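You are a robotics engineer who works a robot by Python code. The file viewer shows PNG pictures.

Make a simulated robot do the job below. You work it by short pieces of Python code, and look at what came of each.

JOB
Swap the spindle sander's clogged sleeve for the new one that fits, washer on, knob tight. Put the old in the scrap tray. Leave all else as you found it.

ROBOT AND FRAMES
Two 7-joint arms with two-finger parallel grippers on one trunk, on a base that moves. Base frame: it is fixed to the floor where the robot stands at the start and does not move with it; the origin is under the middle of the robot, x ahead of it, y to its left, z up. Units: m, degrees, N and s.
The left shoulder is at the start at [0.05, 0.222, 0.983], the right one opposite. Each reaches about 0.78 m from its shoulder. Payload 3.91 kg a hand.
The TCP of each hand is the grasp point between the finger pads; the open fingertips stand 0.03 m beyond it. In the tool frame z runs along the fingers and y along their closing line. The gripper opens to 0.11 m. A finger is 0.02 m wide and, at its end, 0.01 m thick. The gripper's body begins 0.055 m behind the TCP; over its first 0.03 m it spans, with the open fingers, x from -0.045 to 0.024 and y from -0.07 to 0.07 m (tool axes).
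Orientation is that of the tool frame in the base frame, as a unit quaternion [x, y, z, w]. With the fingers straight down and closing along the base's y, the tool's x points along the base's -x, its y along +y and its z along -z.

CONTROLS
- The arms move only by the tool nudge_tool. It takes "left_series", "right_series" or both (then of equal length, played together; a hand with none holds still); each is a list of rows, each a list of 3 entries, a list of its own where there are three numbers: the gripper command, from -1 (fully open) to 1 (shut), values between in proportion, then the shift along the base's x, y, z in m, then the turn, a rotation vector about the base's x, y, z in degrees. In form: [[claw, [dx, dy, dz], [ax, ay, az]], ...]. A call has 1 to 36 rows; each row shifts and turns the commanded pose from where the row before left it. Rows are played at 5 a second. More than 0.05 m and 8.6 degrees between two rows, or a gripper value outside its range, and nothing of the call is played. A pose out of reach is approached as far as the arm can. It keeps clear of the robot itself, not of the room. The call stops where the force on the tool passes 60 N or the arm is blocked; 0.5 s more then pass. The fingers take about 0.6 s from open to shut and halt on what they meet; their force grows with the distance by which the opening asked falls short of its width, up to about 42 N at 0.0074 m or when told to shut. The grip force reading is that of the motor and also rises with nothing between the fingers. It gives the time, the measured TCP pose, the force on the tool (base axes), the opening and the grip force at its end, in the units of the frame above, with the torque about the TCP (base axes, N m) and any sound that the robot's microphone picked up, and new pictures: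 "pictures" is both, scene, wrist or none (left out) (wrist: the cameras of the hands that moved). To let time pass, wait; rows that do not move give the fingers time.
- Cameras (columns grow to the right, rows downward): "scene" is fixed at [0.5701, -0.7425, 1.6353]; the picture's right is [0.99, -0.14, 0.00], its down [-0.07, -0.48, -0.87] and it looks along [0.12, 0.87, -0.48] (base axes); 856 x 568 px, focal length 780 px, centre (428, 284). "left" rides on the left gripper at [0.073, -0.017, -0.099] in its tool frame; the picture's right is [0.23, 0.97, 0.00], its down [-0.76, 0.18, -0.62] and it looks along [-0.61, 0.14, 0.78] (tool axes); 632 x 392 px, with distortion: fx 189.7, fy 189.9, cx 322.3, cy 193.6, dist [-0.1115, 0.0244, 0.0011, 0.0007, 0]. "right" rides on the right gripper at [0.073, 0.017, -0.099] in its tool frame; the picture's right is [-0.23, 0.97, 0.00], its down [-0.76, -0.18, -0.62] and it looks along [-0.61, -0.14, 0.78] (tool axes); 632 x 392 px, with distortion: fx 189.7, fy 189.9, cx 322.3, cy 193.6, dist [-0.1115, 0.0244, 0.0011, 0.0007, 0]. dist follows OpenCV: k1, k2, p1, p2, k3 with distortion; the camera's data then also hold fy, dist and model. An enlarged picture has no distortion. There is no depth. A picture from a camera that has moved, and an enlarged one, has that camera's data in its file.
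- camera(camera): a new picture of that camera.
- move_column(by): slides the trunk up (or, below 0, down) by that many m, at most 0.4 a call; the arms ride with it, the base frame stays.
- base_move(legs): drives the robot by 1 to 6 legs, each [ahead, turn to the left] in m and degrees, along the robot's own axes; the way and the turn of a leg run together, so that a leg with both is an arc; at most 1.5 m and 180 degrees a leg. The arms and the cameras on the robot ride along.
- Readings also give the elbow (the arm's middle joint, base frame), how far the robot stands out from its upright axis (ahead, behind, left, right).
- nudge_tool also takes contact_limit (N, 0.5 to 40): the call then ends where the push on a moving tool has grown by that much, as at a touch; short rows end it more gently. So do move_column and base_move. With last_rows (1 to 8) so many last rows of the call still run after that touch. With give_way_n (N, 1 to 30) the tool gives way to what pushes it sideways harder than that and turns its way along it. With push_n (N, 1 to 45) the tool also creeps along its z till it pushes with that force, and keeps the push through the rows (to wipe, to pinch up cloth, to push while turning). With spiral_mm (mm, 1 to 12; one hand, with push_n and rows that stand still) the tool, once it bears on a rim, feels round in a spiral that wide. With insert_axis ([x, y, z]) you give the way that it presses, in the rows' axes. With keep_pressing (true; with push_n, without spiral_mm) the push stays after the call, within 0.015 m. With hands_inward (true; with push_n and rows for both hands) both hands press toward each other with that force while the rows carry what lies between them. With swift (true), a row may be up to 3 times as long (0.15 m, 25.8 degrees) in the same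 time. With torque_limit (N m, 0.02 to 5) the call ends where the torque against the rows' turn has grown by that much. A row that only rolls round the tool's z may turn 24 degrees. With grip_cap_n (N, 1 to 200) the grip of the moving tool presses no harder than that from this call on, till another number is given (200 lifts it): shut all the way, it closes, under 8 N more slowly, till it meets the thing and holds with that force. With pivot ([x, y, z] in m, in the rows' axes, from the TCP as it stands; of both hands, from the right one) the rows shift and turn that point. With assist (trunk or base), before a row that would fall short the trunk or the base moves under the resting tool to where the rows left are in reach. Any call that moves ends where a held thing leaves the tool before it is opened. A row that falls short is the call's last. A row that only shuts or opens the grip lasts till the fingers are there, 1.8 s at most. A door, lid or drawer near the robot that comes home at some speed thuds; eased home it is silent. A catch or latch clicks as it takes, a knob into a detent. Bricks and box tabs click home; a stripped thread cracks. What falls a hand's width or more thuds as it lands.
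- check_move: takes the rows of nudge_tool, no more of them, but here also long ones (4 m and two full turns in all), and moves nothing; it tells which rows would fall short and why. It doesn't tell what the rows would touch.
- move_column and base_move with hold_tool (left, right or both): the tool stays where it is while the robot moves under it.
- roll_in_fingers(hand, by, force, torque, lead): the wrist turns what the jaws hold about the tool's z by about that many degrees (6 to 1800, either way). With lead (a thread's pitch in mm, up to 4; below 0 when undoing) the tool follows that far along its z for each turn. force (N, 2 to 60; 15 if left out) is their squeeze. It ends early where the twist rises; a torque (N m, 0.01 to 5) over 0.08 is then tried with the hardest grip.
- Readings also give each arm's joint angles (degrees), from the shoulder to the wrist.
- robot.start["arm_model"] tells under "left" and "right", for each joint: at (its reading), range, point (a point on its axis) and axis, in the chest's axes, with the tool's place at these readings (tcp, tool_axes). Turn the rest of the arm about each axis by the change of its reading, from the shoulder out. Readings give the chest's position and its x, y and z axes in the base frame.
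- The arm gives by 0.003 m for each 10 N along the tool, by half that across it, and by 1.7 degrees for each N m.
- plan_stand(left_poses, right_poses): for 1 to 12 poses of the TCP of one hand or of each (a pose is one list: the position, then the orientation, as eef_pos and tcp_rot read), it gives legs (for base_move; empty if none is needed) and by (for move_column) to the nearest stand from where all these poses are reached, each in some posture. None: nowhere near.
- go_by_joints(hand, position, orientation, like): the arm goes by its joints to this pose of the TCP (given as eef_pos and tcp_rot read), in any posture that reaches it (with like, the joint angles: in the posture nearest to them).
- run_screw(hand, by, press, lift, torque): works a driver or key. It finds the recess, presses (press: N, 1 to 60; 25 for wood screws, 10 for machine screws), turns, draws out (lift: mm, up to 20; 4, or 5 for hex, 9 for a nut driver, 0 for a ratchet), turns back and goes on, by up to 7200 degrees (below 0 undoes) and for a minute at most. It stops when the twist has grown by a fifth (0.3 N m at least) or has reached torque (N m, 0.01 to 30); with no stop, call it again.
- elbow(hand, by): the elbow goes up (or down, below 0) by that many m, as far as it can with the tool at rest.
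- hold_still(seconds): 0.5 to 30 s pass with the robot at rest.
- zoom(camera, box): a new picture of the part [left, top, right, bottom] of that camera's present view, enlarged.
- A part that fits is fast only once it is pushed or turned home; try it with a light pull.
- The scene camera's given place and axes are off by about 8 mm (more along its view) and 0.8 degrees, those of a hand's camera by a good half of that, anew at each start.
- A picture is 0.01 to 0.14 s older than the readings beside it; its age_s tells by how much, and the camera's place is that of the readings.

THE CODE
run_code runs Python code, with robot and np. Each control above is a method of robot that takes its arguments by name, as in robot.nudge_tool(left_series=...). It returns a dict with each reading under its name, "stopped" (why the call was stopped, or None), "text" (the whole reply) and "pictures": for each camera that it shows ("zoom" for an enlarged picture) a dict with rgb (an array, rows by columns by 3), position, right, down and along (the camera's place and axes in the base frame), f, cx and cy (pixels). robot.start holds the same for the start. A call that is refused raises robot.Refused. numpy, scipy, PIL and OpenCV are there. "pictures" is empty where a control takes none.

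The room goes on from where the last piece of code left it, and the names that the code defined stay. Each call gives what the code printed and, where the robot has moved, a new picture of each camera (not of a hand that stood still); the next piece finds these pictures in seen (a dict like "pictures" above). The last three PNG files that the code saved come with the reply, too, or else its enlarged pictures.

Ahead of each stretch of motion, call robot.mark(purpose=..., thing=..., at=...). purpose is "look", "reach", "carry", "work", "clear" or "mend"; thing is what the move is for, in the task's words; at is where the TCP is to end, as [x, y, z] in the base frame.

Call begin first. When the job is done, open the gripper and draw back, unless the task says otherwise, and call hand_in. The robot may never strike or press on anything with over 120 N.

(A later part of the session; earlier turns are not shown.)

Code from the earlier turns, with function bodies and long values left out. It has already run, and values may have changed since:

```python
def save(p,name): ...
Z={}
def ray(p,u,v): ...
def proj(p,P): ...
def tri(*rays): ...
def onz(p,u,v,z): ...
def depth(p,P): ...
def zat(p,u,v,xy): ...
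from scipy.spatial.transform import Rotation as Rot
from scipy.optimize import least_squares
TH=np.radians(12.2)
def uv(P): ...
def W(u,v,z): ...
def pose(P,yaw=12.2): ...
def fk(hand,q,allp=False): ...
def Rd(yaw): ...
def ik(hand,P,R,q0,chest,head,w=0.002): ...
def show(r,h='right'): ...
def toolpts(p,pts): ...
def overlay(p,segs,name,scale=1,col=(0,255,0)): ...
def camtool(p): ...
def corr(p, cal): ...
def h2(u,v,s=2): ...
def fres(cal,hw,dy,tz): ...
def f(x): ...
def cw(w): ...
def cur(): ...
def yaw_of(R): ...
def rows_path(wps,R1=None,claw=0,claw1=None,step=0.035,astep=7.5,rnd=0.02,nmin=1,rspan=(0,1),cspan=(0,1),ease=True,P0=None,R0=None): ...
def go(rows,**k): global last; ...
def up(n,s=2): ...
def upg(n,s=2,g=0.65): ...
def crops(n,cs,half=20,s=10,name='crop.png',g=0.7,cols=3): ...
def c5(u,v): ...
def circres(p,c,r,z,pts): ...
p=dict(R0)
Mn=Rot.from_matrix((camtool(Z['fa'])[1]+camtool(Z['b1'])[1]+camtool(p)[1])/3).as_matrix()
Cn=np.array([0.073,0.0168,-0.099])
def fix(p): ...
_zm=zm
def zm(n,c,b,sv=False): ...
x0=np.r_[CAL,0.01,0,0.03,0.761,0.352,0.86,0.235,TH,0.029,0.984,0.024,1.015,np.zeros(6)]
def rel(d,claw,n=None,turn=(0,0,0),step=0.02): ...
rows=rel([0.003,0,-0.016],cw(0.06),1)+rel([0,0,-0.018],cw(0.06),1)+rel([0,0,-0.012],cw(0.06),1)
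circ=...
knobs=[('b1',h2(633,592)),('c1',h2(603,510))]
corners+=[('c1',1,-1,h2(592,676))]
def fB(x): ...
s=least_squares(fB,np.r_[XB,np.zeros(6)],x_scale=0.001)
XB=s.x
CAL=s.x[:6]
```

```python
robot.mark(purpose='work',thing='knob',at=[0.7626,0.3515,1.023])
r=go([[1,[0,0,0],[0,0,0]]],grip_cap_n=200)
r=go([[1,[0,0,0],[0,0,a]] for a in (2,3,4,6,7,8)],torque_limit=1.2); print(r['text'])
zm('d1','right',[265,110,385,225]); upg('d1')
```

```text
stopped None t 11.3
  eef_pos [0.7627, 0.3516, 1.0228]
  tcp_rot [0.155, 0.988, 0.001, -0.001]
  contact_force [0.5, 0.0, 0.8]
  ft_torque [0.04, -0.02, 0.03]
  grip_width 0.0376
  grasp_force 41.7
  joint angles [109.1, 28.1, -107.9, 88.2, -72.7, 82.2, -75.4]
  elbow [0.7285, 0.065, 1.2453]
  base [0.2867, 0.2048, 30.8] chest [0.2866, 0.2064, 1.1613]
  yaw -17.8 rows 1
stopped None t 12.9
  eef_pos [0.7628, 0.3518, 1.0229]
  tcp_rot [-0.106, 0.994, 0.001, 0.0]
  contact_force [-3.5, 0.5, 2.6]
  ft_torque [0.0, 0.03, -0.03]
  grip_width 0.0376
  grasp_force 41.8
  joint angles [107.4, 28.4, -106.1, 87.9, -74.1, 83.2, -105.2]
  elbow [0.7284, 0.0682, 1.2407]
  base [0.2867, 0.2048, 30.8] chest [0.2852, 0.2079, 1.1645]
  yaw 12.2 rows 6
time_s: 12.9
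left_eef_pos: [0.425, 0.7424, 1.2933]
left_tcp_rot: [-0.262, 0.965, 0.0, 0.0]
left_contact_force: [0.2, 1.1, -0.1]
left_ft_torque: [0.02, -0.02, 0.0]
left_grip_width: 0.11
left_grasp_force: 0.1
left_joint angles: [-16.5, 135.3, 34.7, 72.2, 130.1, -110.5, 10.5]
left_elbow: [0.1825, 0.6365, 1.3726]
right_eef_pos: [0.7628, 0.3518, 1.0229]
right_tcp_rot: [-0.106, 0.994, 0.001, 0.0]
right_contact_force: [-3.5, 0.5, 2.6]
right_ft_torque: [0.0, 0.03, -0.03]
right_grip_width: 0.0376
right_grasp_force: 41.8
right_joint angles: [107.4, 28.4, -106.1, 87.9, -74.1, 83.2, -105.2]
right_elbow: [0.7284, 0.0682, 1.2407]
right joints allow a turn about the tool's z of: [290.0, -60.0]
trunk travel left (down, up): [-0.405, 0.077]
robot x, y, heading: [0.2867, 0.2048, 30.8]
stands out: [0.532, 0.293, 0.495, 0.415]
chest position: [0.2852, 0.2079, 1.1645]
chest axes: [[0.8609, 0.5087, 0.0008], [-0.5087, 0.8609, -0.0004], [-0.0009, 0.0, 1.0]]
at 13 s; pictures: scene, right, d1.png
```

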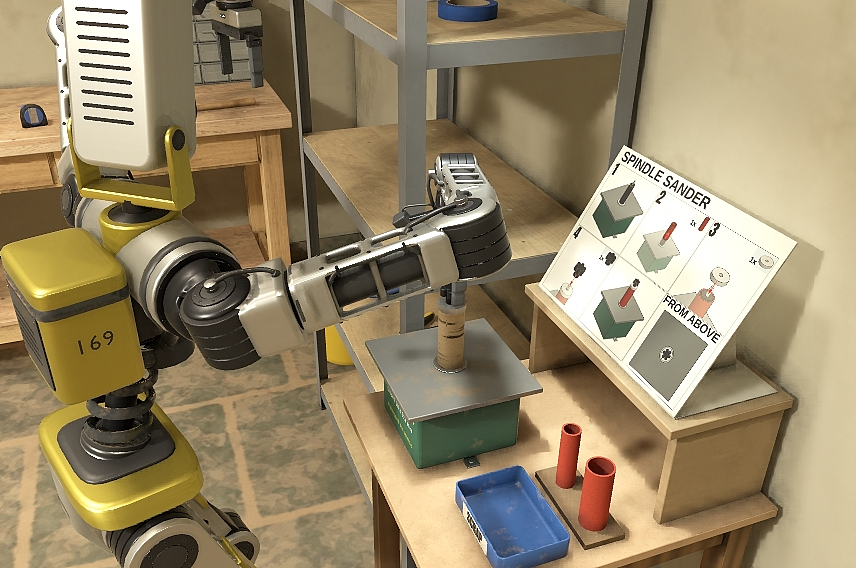

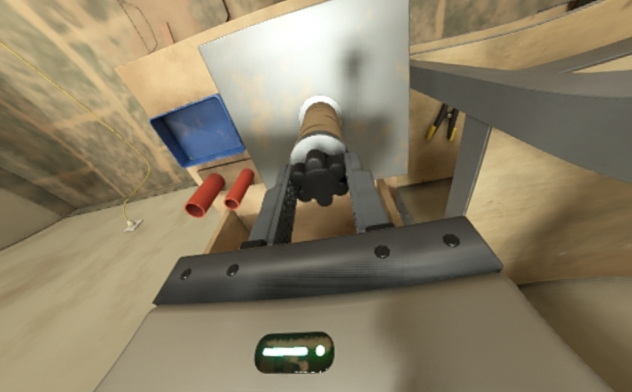

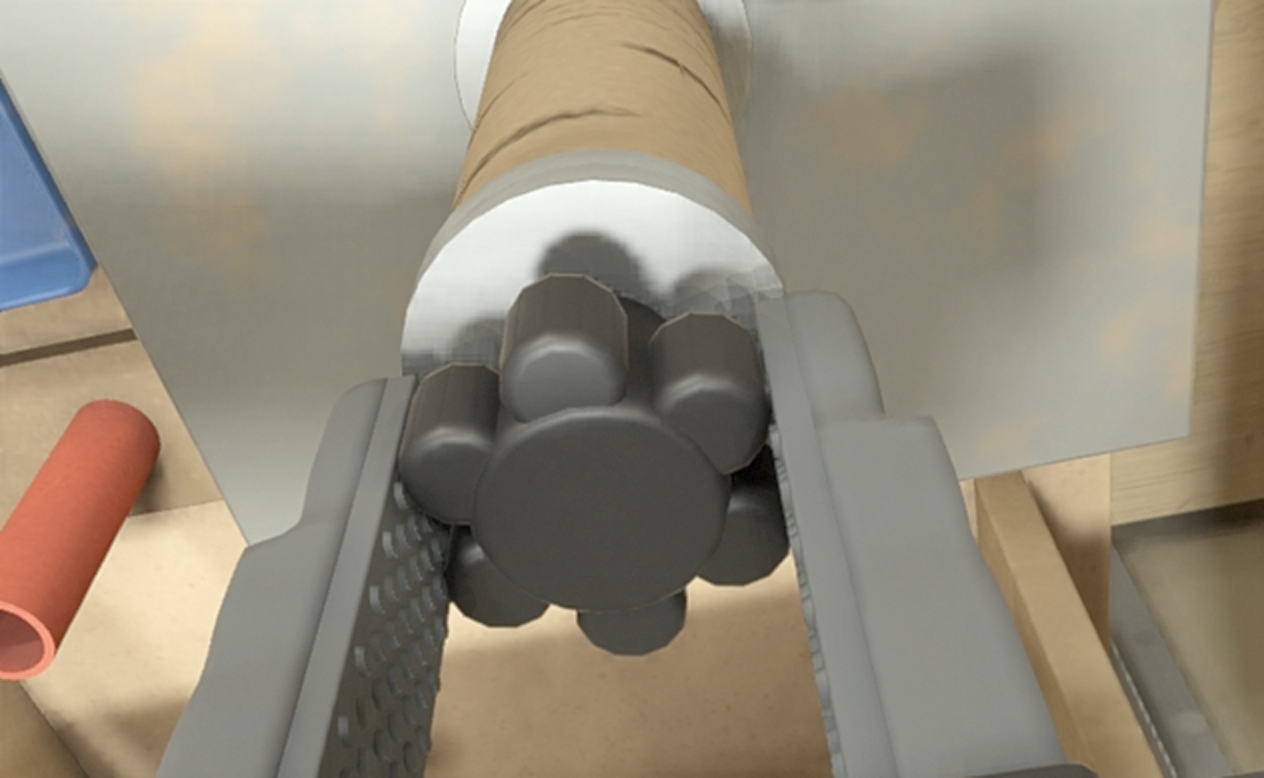

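```python
zm('d2','right',[140,85,270,225])
robot.mark(purpose='work',thing='knob',at=[0.7627,0.3516,1.03])
r=robot.roll_in_fingers(hand='right',by=-1800,force=18,lead=-2); last=r; print(r['text']); print(yaw_of(cur()[1]))
zm('e1','right',[265,110,385,225]); upg('e1'); zm('e2','scene',[410,250,500,340],True)
```

```text
time_s: 83.3
left_eef_pos: [0.4251, 0.7422, 1.294]
left_tcp_rot: [-0.262, 0.965, 0.0, 0.0]
left_contact_force: [0.6, -0.1, 0.5]
left_mean force: [0.11, 0.15, 0.02]
left_ft_torque: [0.01, 0.01, 0.03]
left_grip_width: 0.11
left_grasp_force: 0.1
left_joint angles: [-16.5, 135.3, 34.7, 72.2, 130.1, -110.5, 10.5]
left_elbow: [0.1825, 0.6365, 1.3726]
right_eef_pos: [0.7612, 0.3511, 1.0272]
right_tcp_rot: [-0.514, 0.858, 0.0, -0.001]
right_contact_force: [-0.6, 0.6, 0.2]
right_mean force: [-0.02, -0.25, 0.16]
right_ft_torque: [-0.01, 0.01, -0.02]
right_grip_width: 0.058
right_grasp_force: 0.1
right_joint angles: [90.0, 29.2, -80.2, 88.0, -90.2, 99.8, -152.4]
right_elbow: [0.7386, 0.0691, 1.1672]
trunk travel left (down, up): [-0.407, 0.076]
robot x, y, heading: [0.2867, 0.2048, 30.8]
stands out: [0.533, 0.293, 0.494, 0.416]
chest position: [0.286, 0.2065, 1.1645]
chest axes: [[0.861, 0.5086, 0.0], [-0.5086, 0.861, 0.0], [0.0, 0.0, 1.0]]
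fingers rolled: -950.0
strokes: 6
61.848968542755614
at 83 s; pictures: scene, right, e1.png, e2.png
```

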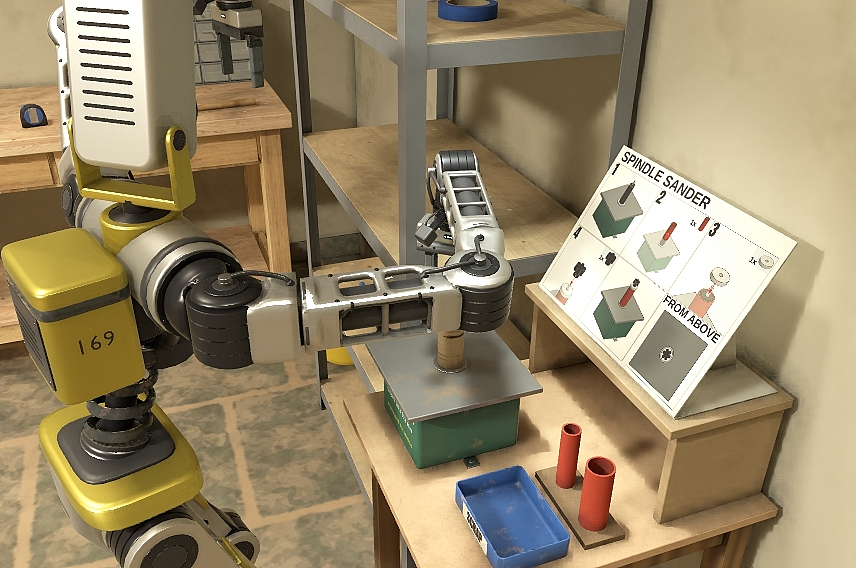

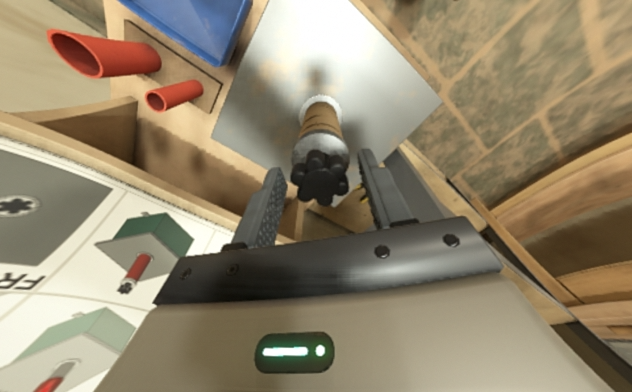

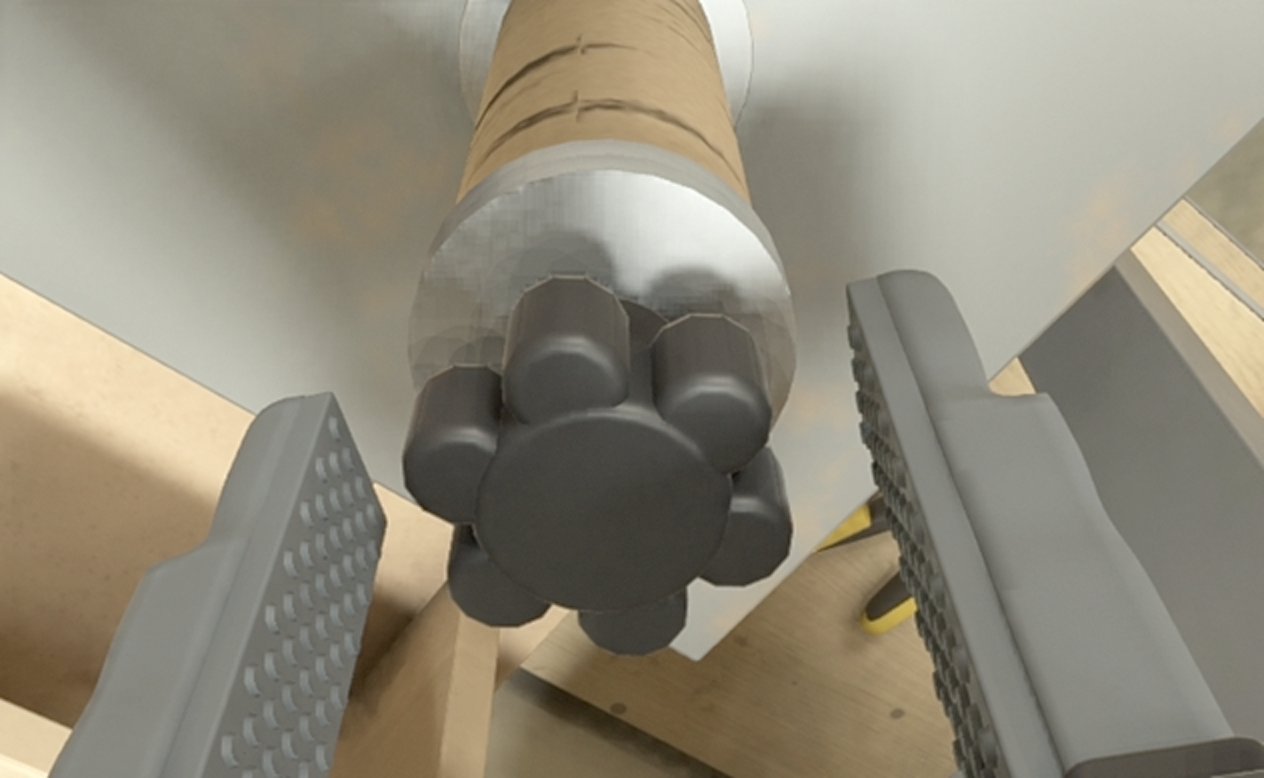

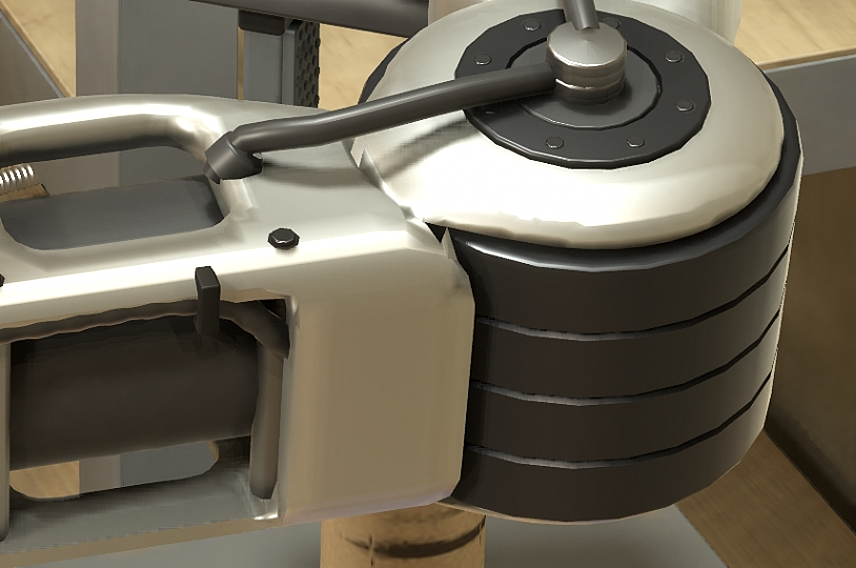

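```python
print(Z['e1']['tcp'])
r=robot.roll_in_fingers(hand='right',by=-1080,force=18,lead=-2); last=r; print(r['text']); print(r['stopped'],yaw_of(cur()[1]))
zm('f1','right',[265,110,385,225]); upg('f1'); print(Z['f1']['tcp'])
```

```text
[0.7627 0.3513 1.0263]
time_s: 125.8
left_eef_pos: [0.4252, 0.7422, 1.294]
left_tcp_rot: [-0.262, 0.965, 0.0, 0.0]
left_contact_force: [0.9, 0.6, -0.2]
left_ft_torque: [0.01, -0.01, 0.0]
left_grip_width: 0.11
left_grasp_force: 0.1
left_joint angles: [-16.5, 135.3, 34.7, 72.2, 130.1, -110.5, 10.5]
left_elbow: [0.1825, 0.6365, 1.3726]
right_eef_pos: [0.7609, 0.3513, 1.0345]
right_tcp_rot: [-0.516, 0.857, 0.0, 0.001]
right_contact_force: [-0.7, -0.2, -0.3]
right_ft_torque: [0.02, -0.01, -0.01]
right_grip_width: 0.0382
right_grasp_force: 14.8
right_joint angles: [89.0, 28.6, -77.3, 87.8, -91.5, 102.2, -152.6]
right_elbow: [0.7378, 0.0678, 1.166]
trunk travel left (down, up): [-0.407, 0.076]
robot x, y, heading: [0.2867, 0.2048, 30.8]
stands out: [0.533, 0.293, 0.494, 0.415]
chest position: [0.2861, 0.2065, 1.1645]
chest axes: [[0.861, 0.5086, 0.0], [-0.5086, 0.861, 0.0], [0.0, 0.0, 1.0]]
fingers rolled: -540.0
strokes: 4
stopped: it has come off its thread and is still held
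it has come off its thread and is still held 62.104372034948724
[0.7623 0.3512 1.034 ]
at 126 s; pictures: scene, right, f1.png
```

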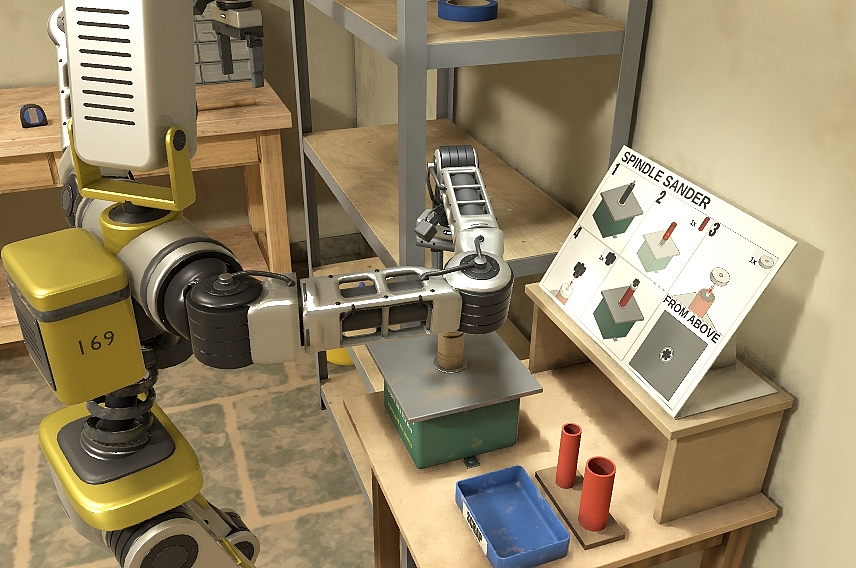

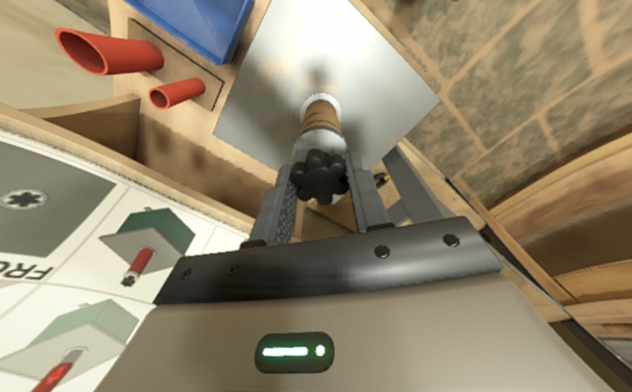

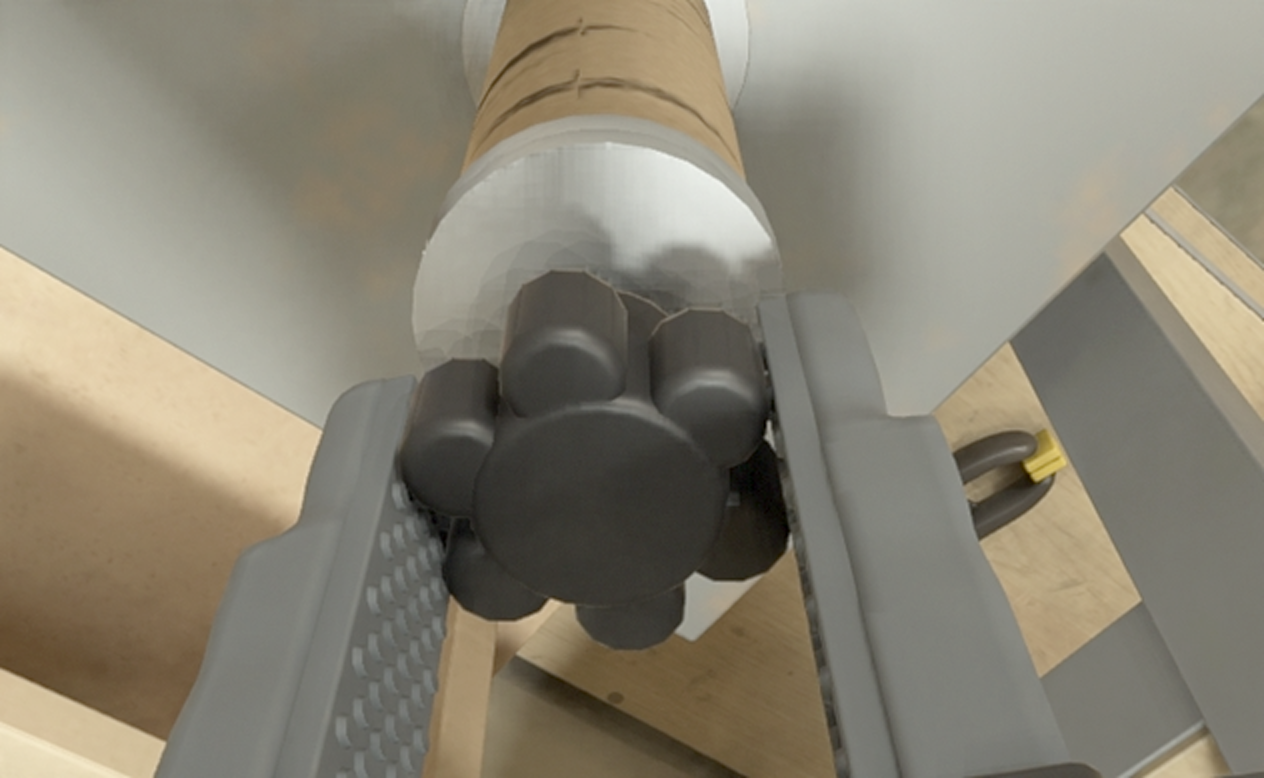

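```python
SP=np.array([0.7626,0.3514,0]);TH=0.2201
U=np.array([np.cos(TH),np.sin(TH),0]);V=np.array([-np.sin(TH),np.cos(TH),0])
def tcpc():
    p=robot.camera(camera='right')['pictures']['right']; p['cam']='right'; p['tcp']=np.array(last['right_eef_pos']); fix(p); return p['tcp']
def est(): return (tcpc()+np.array(last['right_eef_pos']))/2
KS=W(-0.080,-0.088,0)
P0=est()
wps=[[P0[0],P0[1],1.068],W(-0.045,-0.05,1.062),KS+[0,0,0.975],KS+[0,0,0.909]]
rows=rows_path(wps,Rd(60),claw=1,P0=P0,step=0.03,rnd=0.02,rspan=(0.2,0.8))
print(robot.check_move(right_series=rows)['text'])
robot.mark(purpose='carry',thing='knob',at=list(KS+[0,0,0.899]))
r=go(rows,grip_cap_n=20)
zm('g1','right',[265,110,385,225]); upg('g1'); print(Z['g1']['tcp'])
```

```text
every row is in reach
stopped None t 128.4
  eef_pos [0.7025, 0.2479, 0.9099]
  tcp_rot [-0.501, 0.865, -0.001, 0.001]
  contact_force [-0.3, -0.4, -0.8]
  ft_torque [0.03, 0.0, -0.01]
  grip_width 0.0382
  grasp_force 20.0
  joint angles [77.8, 49.3, -88.0, 117.3, -100.6, 87.4, -141.4]
  elbow [0.7259, -0.0371, 1.1162]
  base [0.2867, 0.2048, 30.8] chest [0.2854, 0.2066, 1.1601]
  yaw 60.2 rows 11
[0.7027 0.247  0.9094]
at 128 s; pictures: scene, right, g1.png
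```

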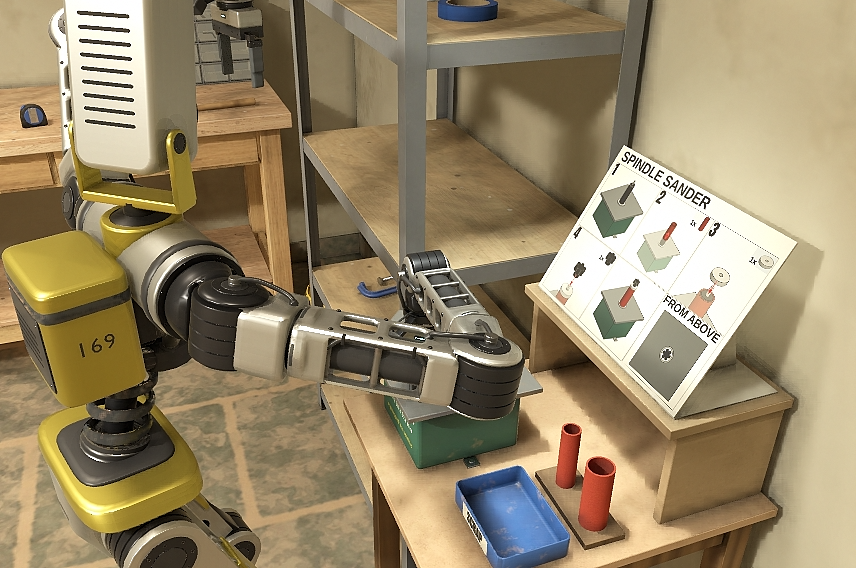

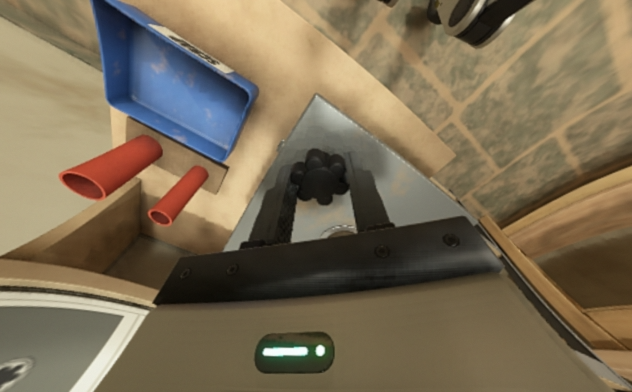

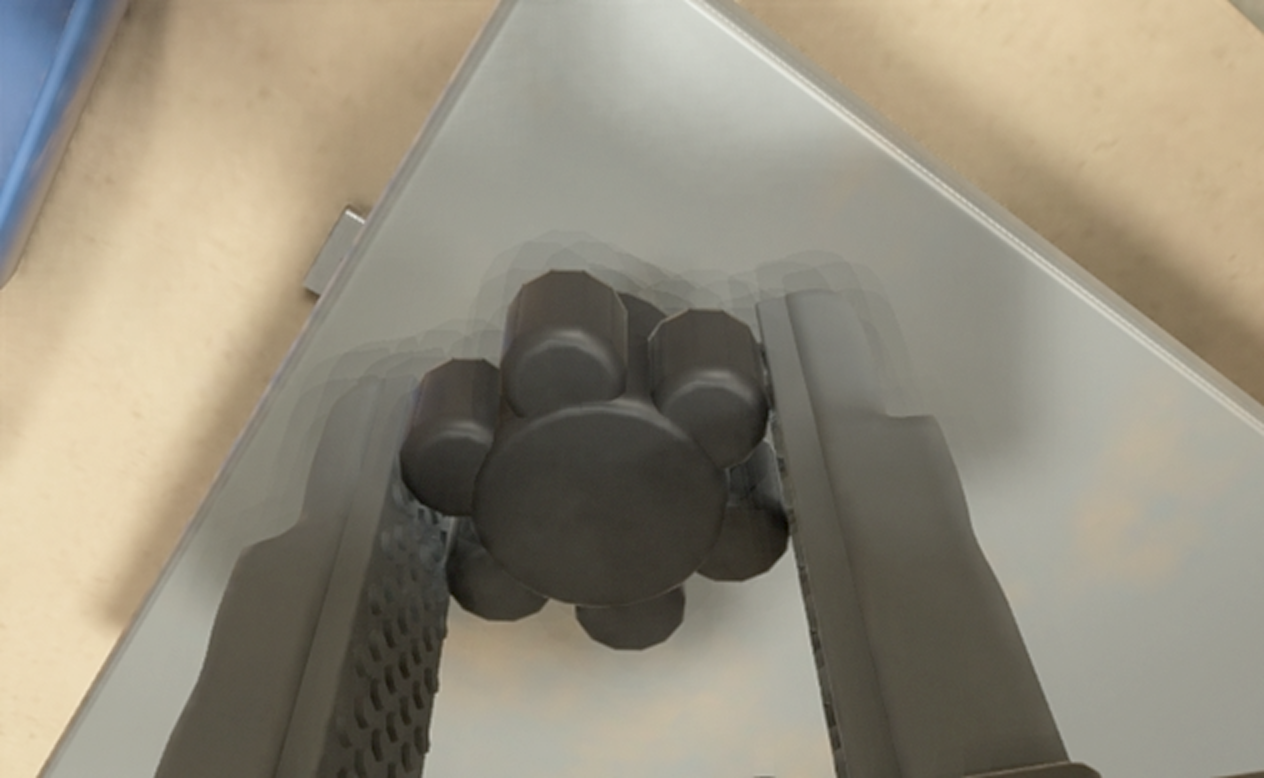

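```python
zm('g2','right',[45,115,235,240])
r=go(rel([0,0,-0.018],1,9),contact_limit=3); print(r['text'].split('\n')[-1]); print(tcpc())
zm('g3','right',[265,110,385,225]); upg('g3'); up('g2')
```

```text
stopped stopped in row 7 (right hand): the force on the tool changed by as much as was asked; the commanded pose now lies on the row's line, as far along as the tool got t 130.4
  eef_pos [0.7048, 0.2505, 0.8985]
  tcp_rot [-0.501, 0.865, -0.001, 0.001]
  contact_force [0.7, 0.8, 1.1]
  ft_torque [0.01, 0.0, 0.03]
  grip_width 0.0382
  grasp_force 20.5
  joint angles [76.6, 48.9, -88.7, 116.3, -102.0, 86.2, -141.8]
  elbow [0.7259, -0.0389, 1.1115]
  base [0.2867, 0.2048, 30.8] chest [0.2853, 0.2066, 1.1601]
  yaw 60.2 rows 9
stopped in row 7 (right hand): the force on the tool changed by as much as was asked; the commanded pose now lies on the row's line, as far along as the tool got
[0.7052 0.2494 0.8985]
at 130 s; pictures: scene, right, g3.png, g2.png
```

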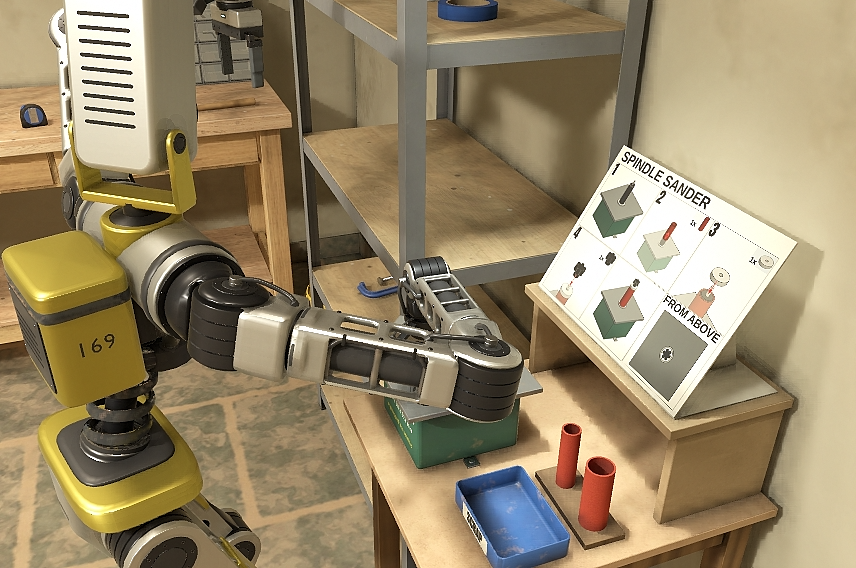

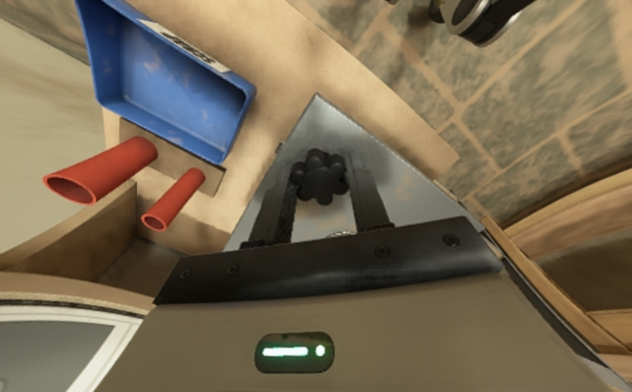

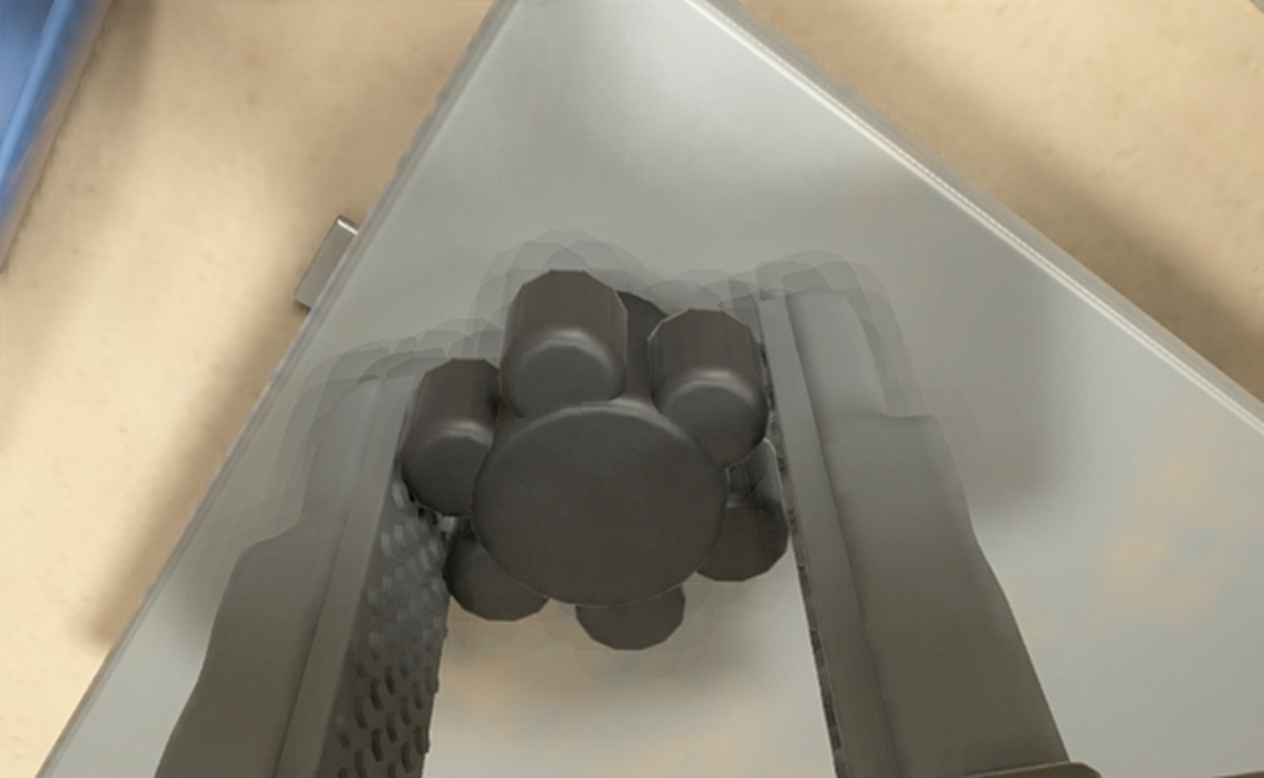

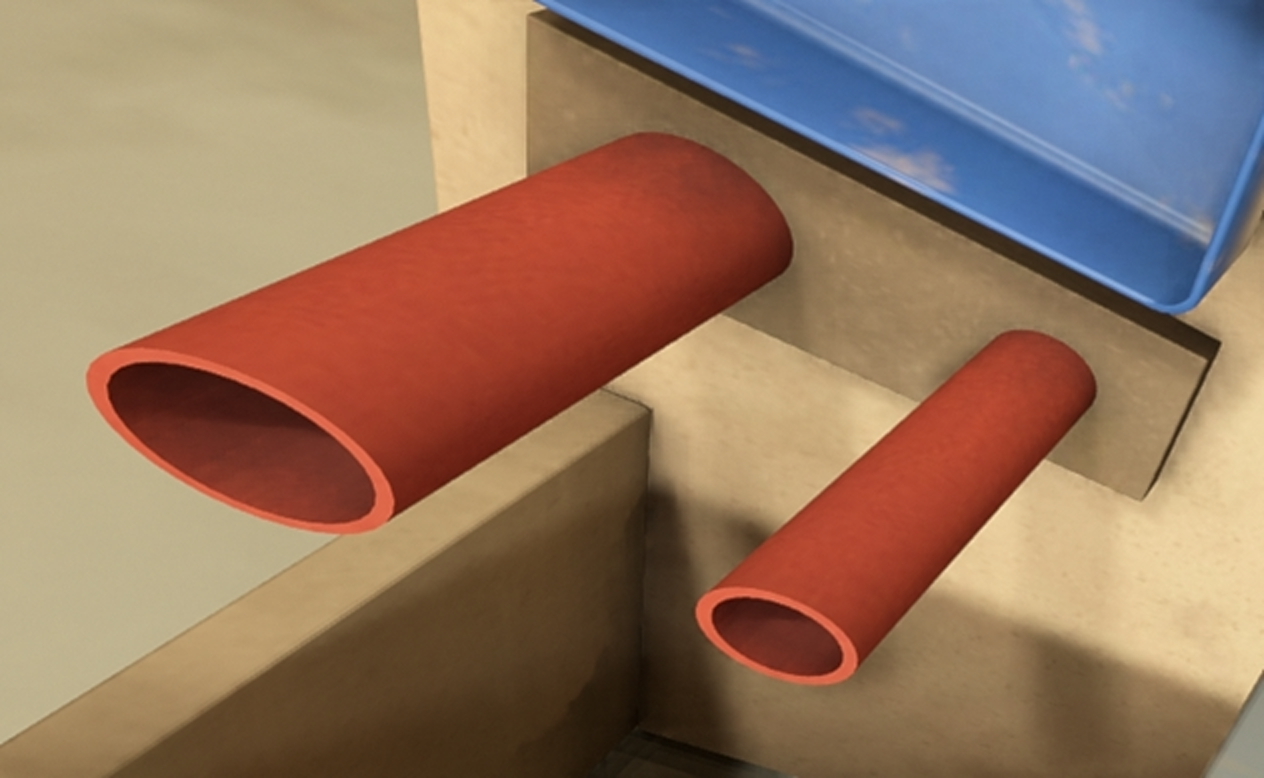

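```python
KNOB=est(); KYAW=yaw_of(cur()[1]); print(KNOB,KYAW)
robot.mark(purpose='clear',thing='knob',at=list(KNOB))
r=go([[cw(0.066),[0,0,0],[0,0,0]]])
wps=[[KNOB[0],KNOB[1],0.985],W(-0.05,-0.055,1.05),SP+[0,0,1.055],SP+[0,0,1.028]]
rows=rows_path(wps,Rd(-23),claw=cw(0.066),P0=KNOB,step=0.035,rnd=0.03,rspan=(0.22,0.95),astep=8.2)
print(robot.check_move(right_series=rows)['text'])
robot.mark(purpose='reach',thing='washer',at=list(SP+[0,0,1.005]))
r=go(rows)
zm('h1','right',[265,110,385,225]); upg('h1'); print(Z['h1']['tcp'])
```

```text
[0.705  0.2499 0.8985] 60.158108804154686
stopped None t 130.9
  eef_pos [0.7048, 0.2505, 0.8984]
  tcp_rot [-0.501, 0.865, -0.001, 0.001]
  contact_force [-0.3, -0.3, -0.9]
  ft_torque [0.03, 0.01, -0.04]
  grip_width 0.0661
  grasp_force 0.0
  joint angles [76.6, 48.9, -88.7, 116.3, -102.0, 86.2, -141.8]
  elbow [0.7259, -0.0389, 1.1115]
  base [0.2867, 0.2048, 30.8] chest [0.2853, 0.2066, 1.1601]
  yaw 60.2 rows 1
every row is in reach
stopped None t 135.0
  eef_pos [0.7615, 0.3502, 1.025]
  tcp_rot [0.202, 0.979, 0.0, -0.002]
  contact_force [0.4, -0.1, -0.6]
  ft_torque [-0.01, 0.03, 0.03]
  grip_width 0.0661
  grasp_force 0.0
  joint angles [91.2, 29.5, -81.9, 88.2, -89.0, 98.8, -67.2]
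  elbow [0.7408, 0.0693, 1.1707]
  base [0.2867, 0.2048, 30.8] chest [0.2857, 0.2068, 1.1619]
  yaw -23.3 rows 18
[0.7623 0.3499 1.024 ]
at 135 s; pictures: scene, right, h1.png
```

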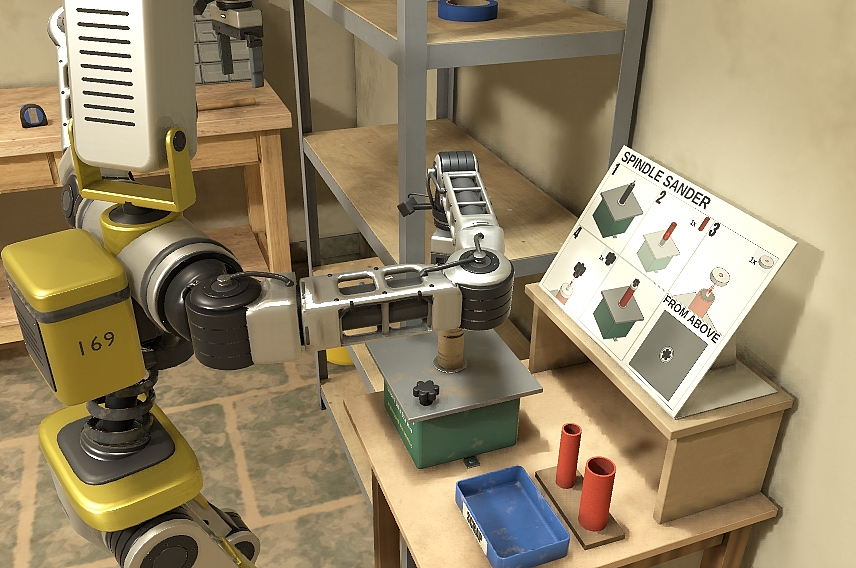

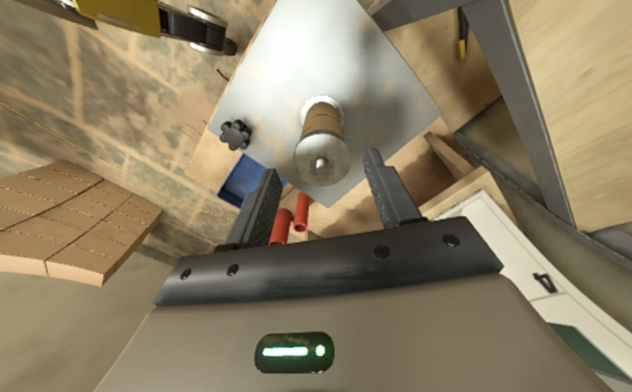

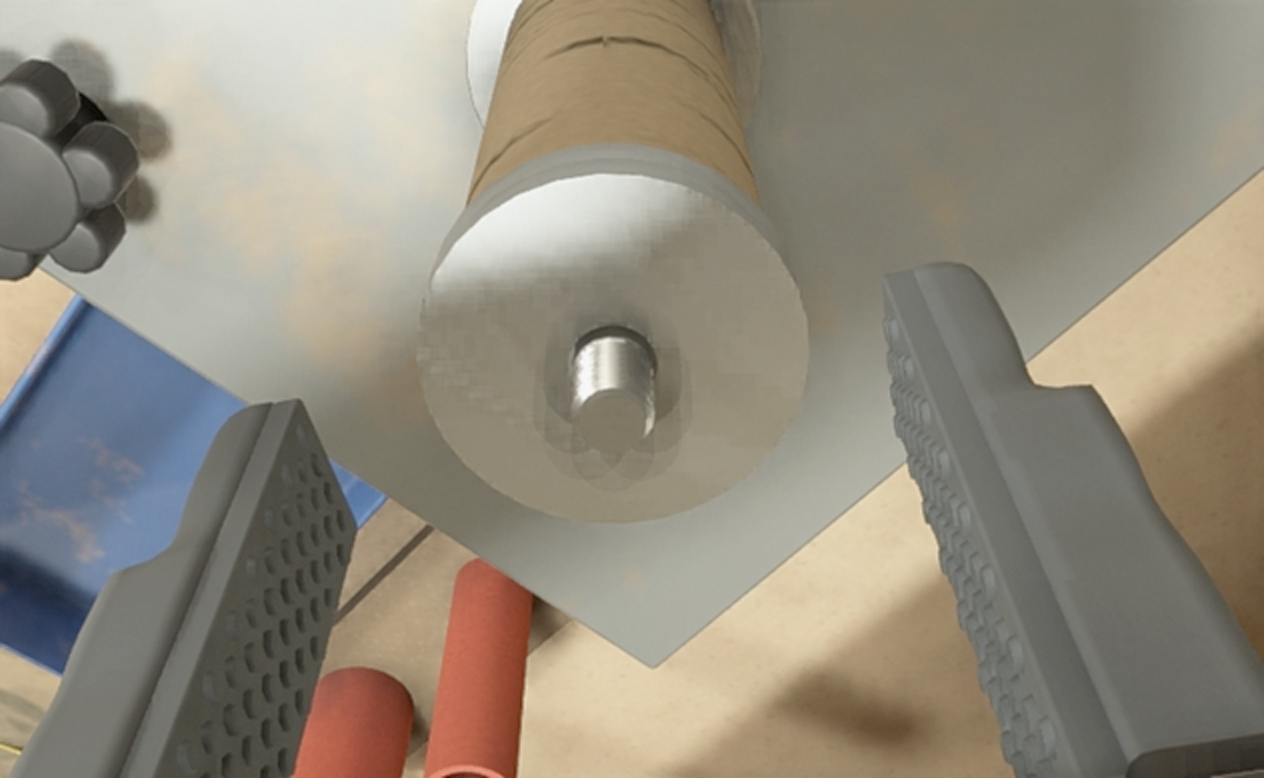

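```python
def fitcirc(n,pts,r=None,z=None,z0=0.98):
    p=corr(Z[n],CAL); pts=[h2(*x) for x in pts]
    c0=np.mean([onz(p,*x,z if z else z0) for x in pts],0)[:2]
    def f(x): return circres(p,x[:2],r if r else x[2],z if z else x[2],pts)
    s=least_squares(f,np.r_[c0,0.02 if z else z0],x_scale=0.001)
    C=np.r_[s.x[:2],z if z else s.x[2]]
    print(n,'centre',C,'r',r if r else round(s.x[2],5),'res',np.round(s.fun,1),'rel tcp',C-p['tcp'],'tool',Rot.from_quat(p['rot']).inv().apply(C-p['tcp']))
    return C
wp=[(613,173),(416,345),(809,350),(613,523),(460,235),(760,232),(470,470),(760,468)]
Cw=fitcirc('h1',wp,r=0.0244); fitcirc('h1',wp,z=0.9835)
p=corr(Z['h1'],CAL)
print('stud top',zat(p,*h2(612,420),Cw[:2]))
fitcirc('h1',[(612,325),(570,360),(657,362),(583,337),(645,339)],z=Cw[2])
```

```text
h1 centre [0.7632 0.3507 0.9823] r 0.0244 res [-0.2 -0.3 -0.4 -0.7  0.6 -0.1  0.2  1. ] rel tcp [ 0.0009  0.0008 -0.0417] tool [-0.0007  0.0011  0.0417]
h1 centre [0.7626 0.3511 0.9835] r 0.02419 res [-0.2 -0.3 -0.4 -0.7  0.6 -0.1  0.2  1. ] rel tcp [ 0.0004  0.0011 -0.0405] tool [-0.0001  0.0013  0.0405]
stud top [0.7631 0.3507 0.9953]
h1 centre [0.7632 0.3508 0.9823] r 0.0054 res [ 0.4  0.   0.2 -0.2 -0.4] rel tcp [ 0.0009  0.0009 -0.0417] tool [-0.0007  0.0012  0.0417]
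at 135 s; pictures: none, as the robot has not moved
```

```python
rows=rel([0.0006,0.0010,-0.012],cw(0.066),1)+rel([0,0,-0.0075],cw(0.066),1)
r=go(rows)
r=go([[1,[0,0,0],[0,0,0]]],grip_cap_n=20)
zm('i1','right',[265,110,385,225]); upg('i1'); print(Z['i1']['tcp'])
```

```text
stopped None t 135.7
  eef_pos [0.7616, 0.3518, 1.0077]
  tcp_rot [0.202, 0.979, 0.0, -0.002]
  contact_force [-0.1, -0.6, -0.6]
  ft_torque [0.0, -0.01, -0.02]
  grip_width 0.0661
  grasp_force 0.0
  joint angles [89.4, 29.4, -82.8, 88.2, -90.5, 96.9, -67.4]
  elbow [0.7366, 0.0672, 1.1612]
  base [0.2867, 0.2048, 30.8] chest [0.2857, 0.2068, 1.1619]
  yaw -23.3 rows 2
stopped None t 137.2
  eef_pos [0.7614, 0.3513, 1.0076]
  tcp_rot [0.202, 0.979, 0.002, -0.003]
  contact_force [0.2, -0.4, -0.2]
  ft_torque [-0.04, 0.03, 0.02]
  grip_width 0.0471
  grasp_force 20.4
  joint angles [89.3, 29.6, -82.7, 88.5, -90.5, 96.7, -67.3]
  elbow [0.7385, 0.0674, 1.1649]
  base [0.2867, 0.2048, 30.8] chest [0.2857, 0.2067, 1.1619]
  yaw -23.3 rows 1
[0.7622 0.3528 1.0076]
at 137 s; pictures: scene, right, i1.png
```

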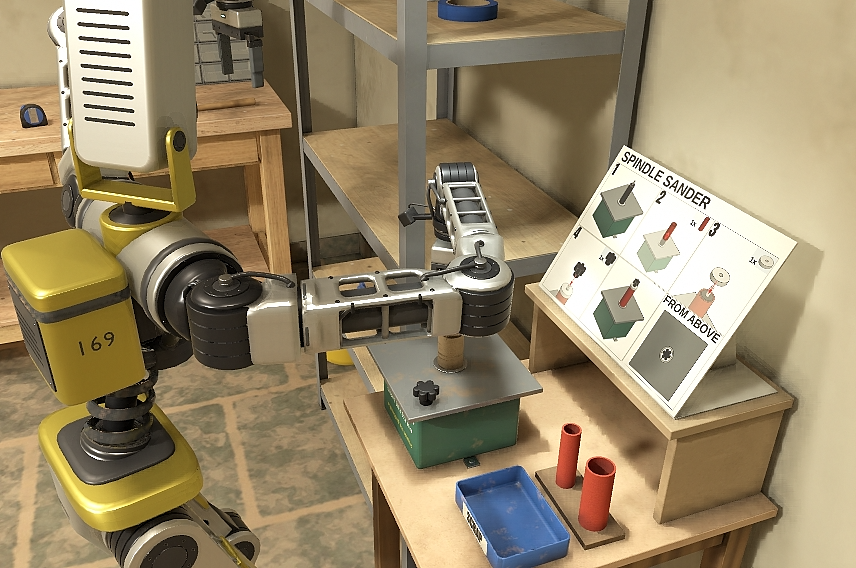

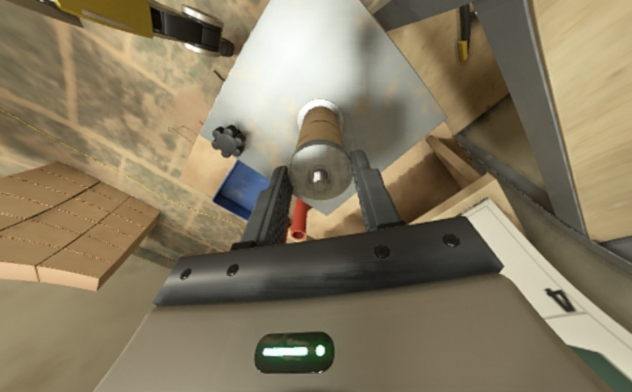

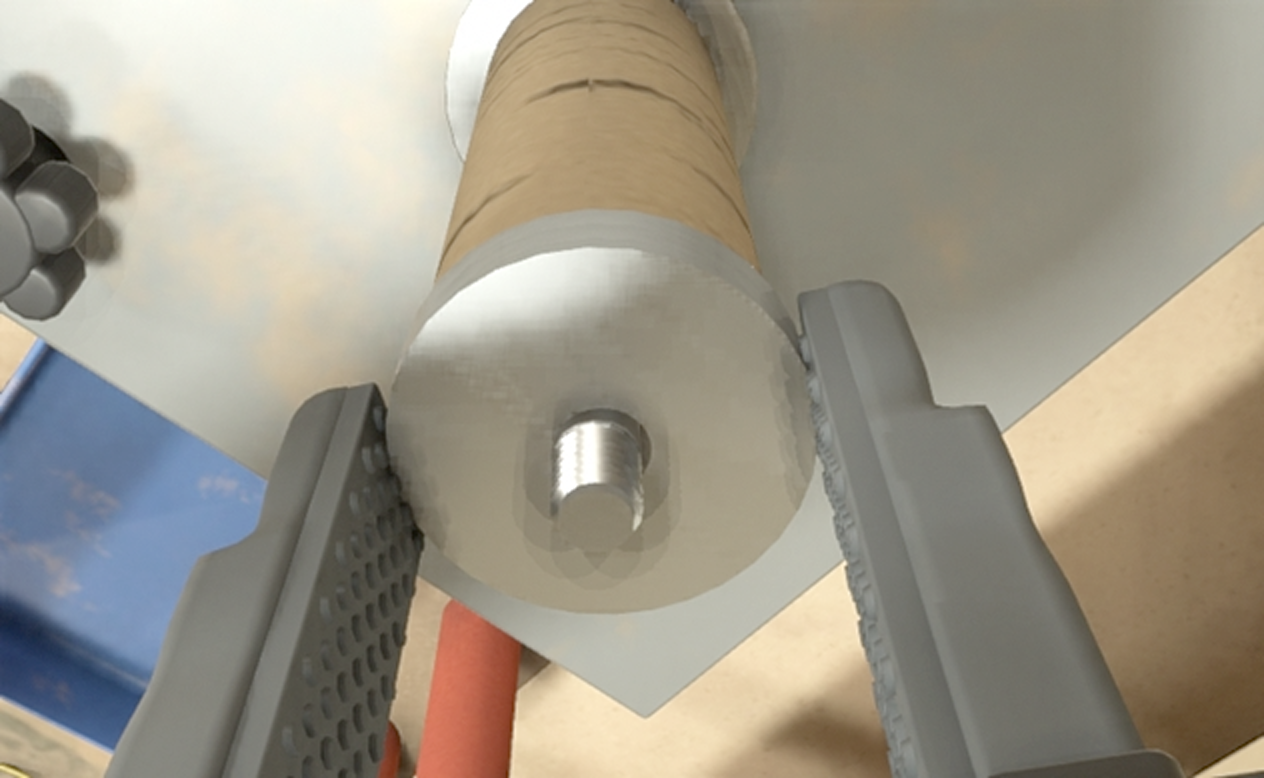

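```python
Cw1=fitcirc('i1',[(603,247),(386,425),(820,440),(610,613),(440,305),(765,305),(450,555),(765,555)],r=0.0243)
WS=W(-0.086,0.063,0)
P0=est(); print(P0)
wps=[[P0[0],P0[1],1.052],W(-0.052,0.038,1.047),WS+[0,0,0.975],WS+[0,0,0.894]]
rows=rel([0,0,0.008],1,1)+rel([0,0,0.014],1,1)+rows_path(wps,Rd(-23),claw=1,P0=P0+[0,0,0.022],step=0.03,rnd=0.018,rspan=(0.2,0.8))
print(robot.check_move(right_series=rows)['text'])
robot.mark(purpose='carry',thing='washer',at=list(WS+[0,0,0.892]))
rows=rows[:-1]+[[1,[rows[-1][1][0],rows[-1][1][1],rows[-1][1][2]+0.008],[0,0,0]]]
r=go(rows)
zm('j1','right',[265,110,385,225]); upg('j1'); print(Z['j1']['tcp'])
```

```text
i1 centre [0.7629 0.3528 0.9844] r 0.0243 res [-1.4  0.8 -0.2 -0.2  1.1  0.2 -1.3  0.9] rel tcp [ 0.0007 -0.     -0.0232] tool [-0.0008  0.0002  0.0232]
[0.7618 0.3521 1.0076]
every row is in reach
stopped None t 140.2
  eef_pos [0.6669, 0.3911, 0.9008]
  tcp_rot [0.198, 0.98, 0.001, 0.003]
  contact_force [1.7, 0.6, -0.7]
  ft_torque [0.01, 0.01, -0.02]
  grip_width 0.0471
  grasp_force 20.0
  joint angles [79.4, 20.6, -90.4, 95.9, -100.7, 86.9, -51.0]
  elbow [0.7261, 0.1086, 1.1107]
  base [0.2867, 0.2048, 30.8] chest [0.2858, 0.2067, 1.1619]
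  yaw -22.8 rows 13
[0.6676 0.3917 0.9003]
at 140 s; pictures: scene, right, j1.png
```

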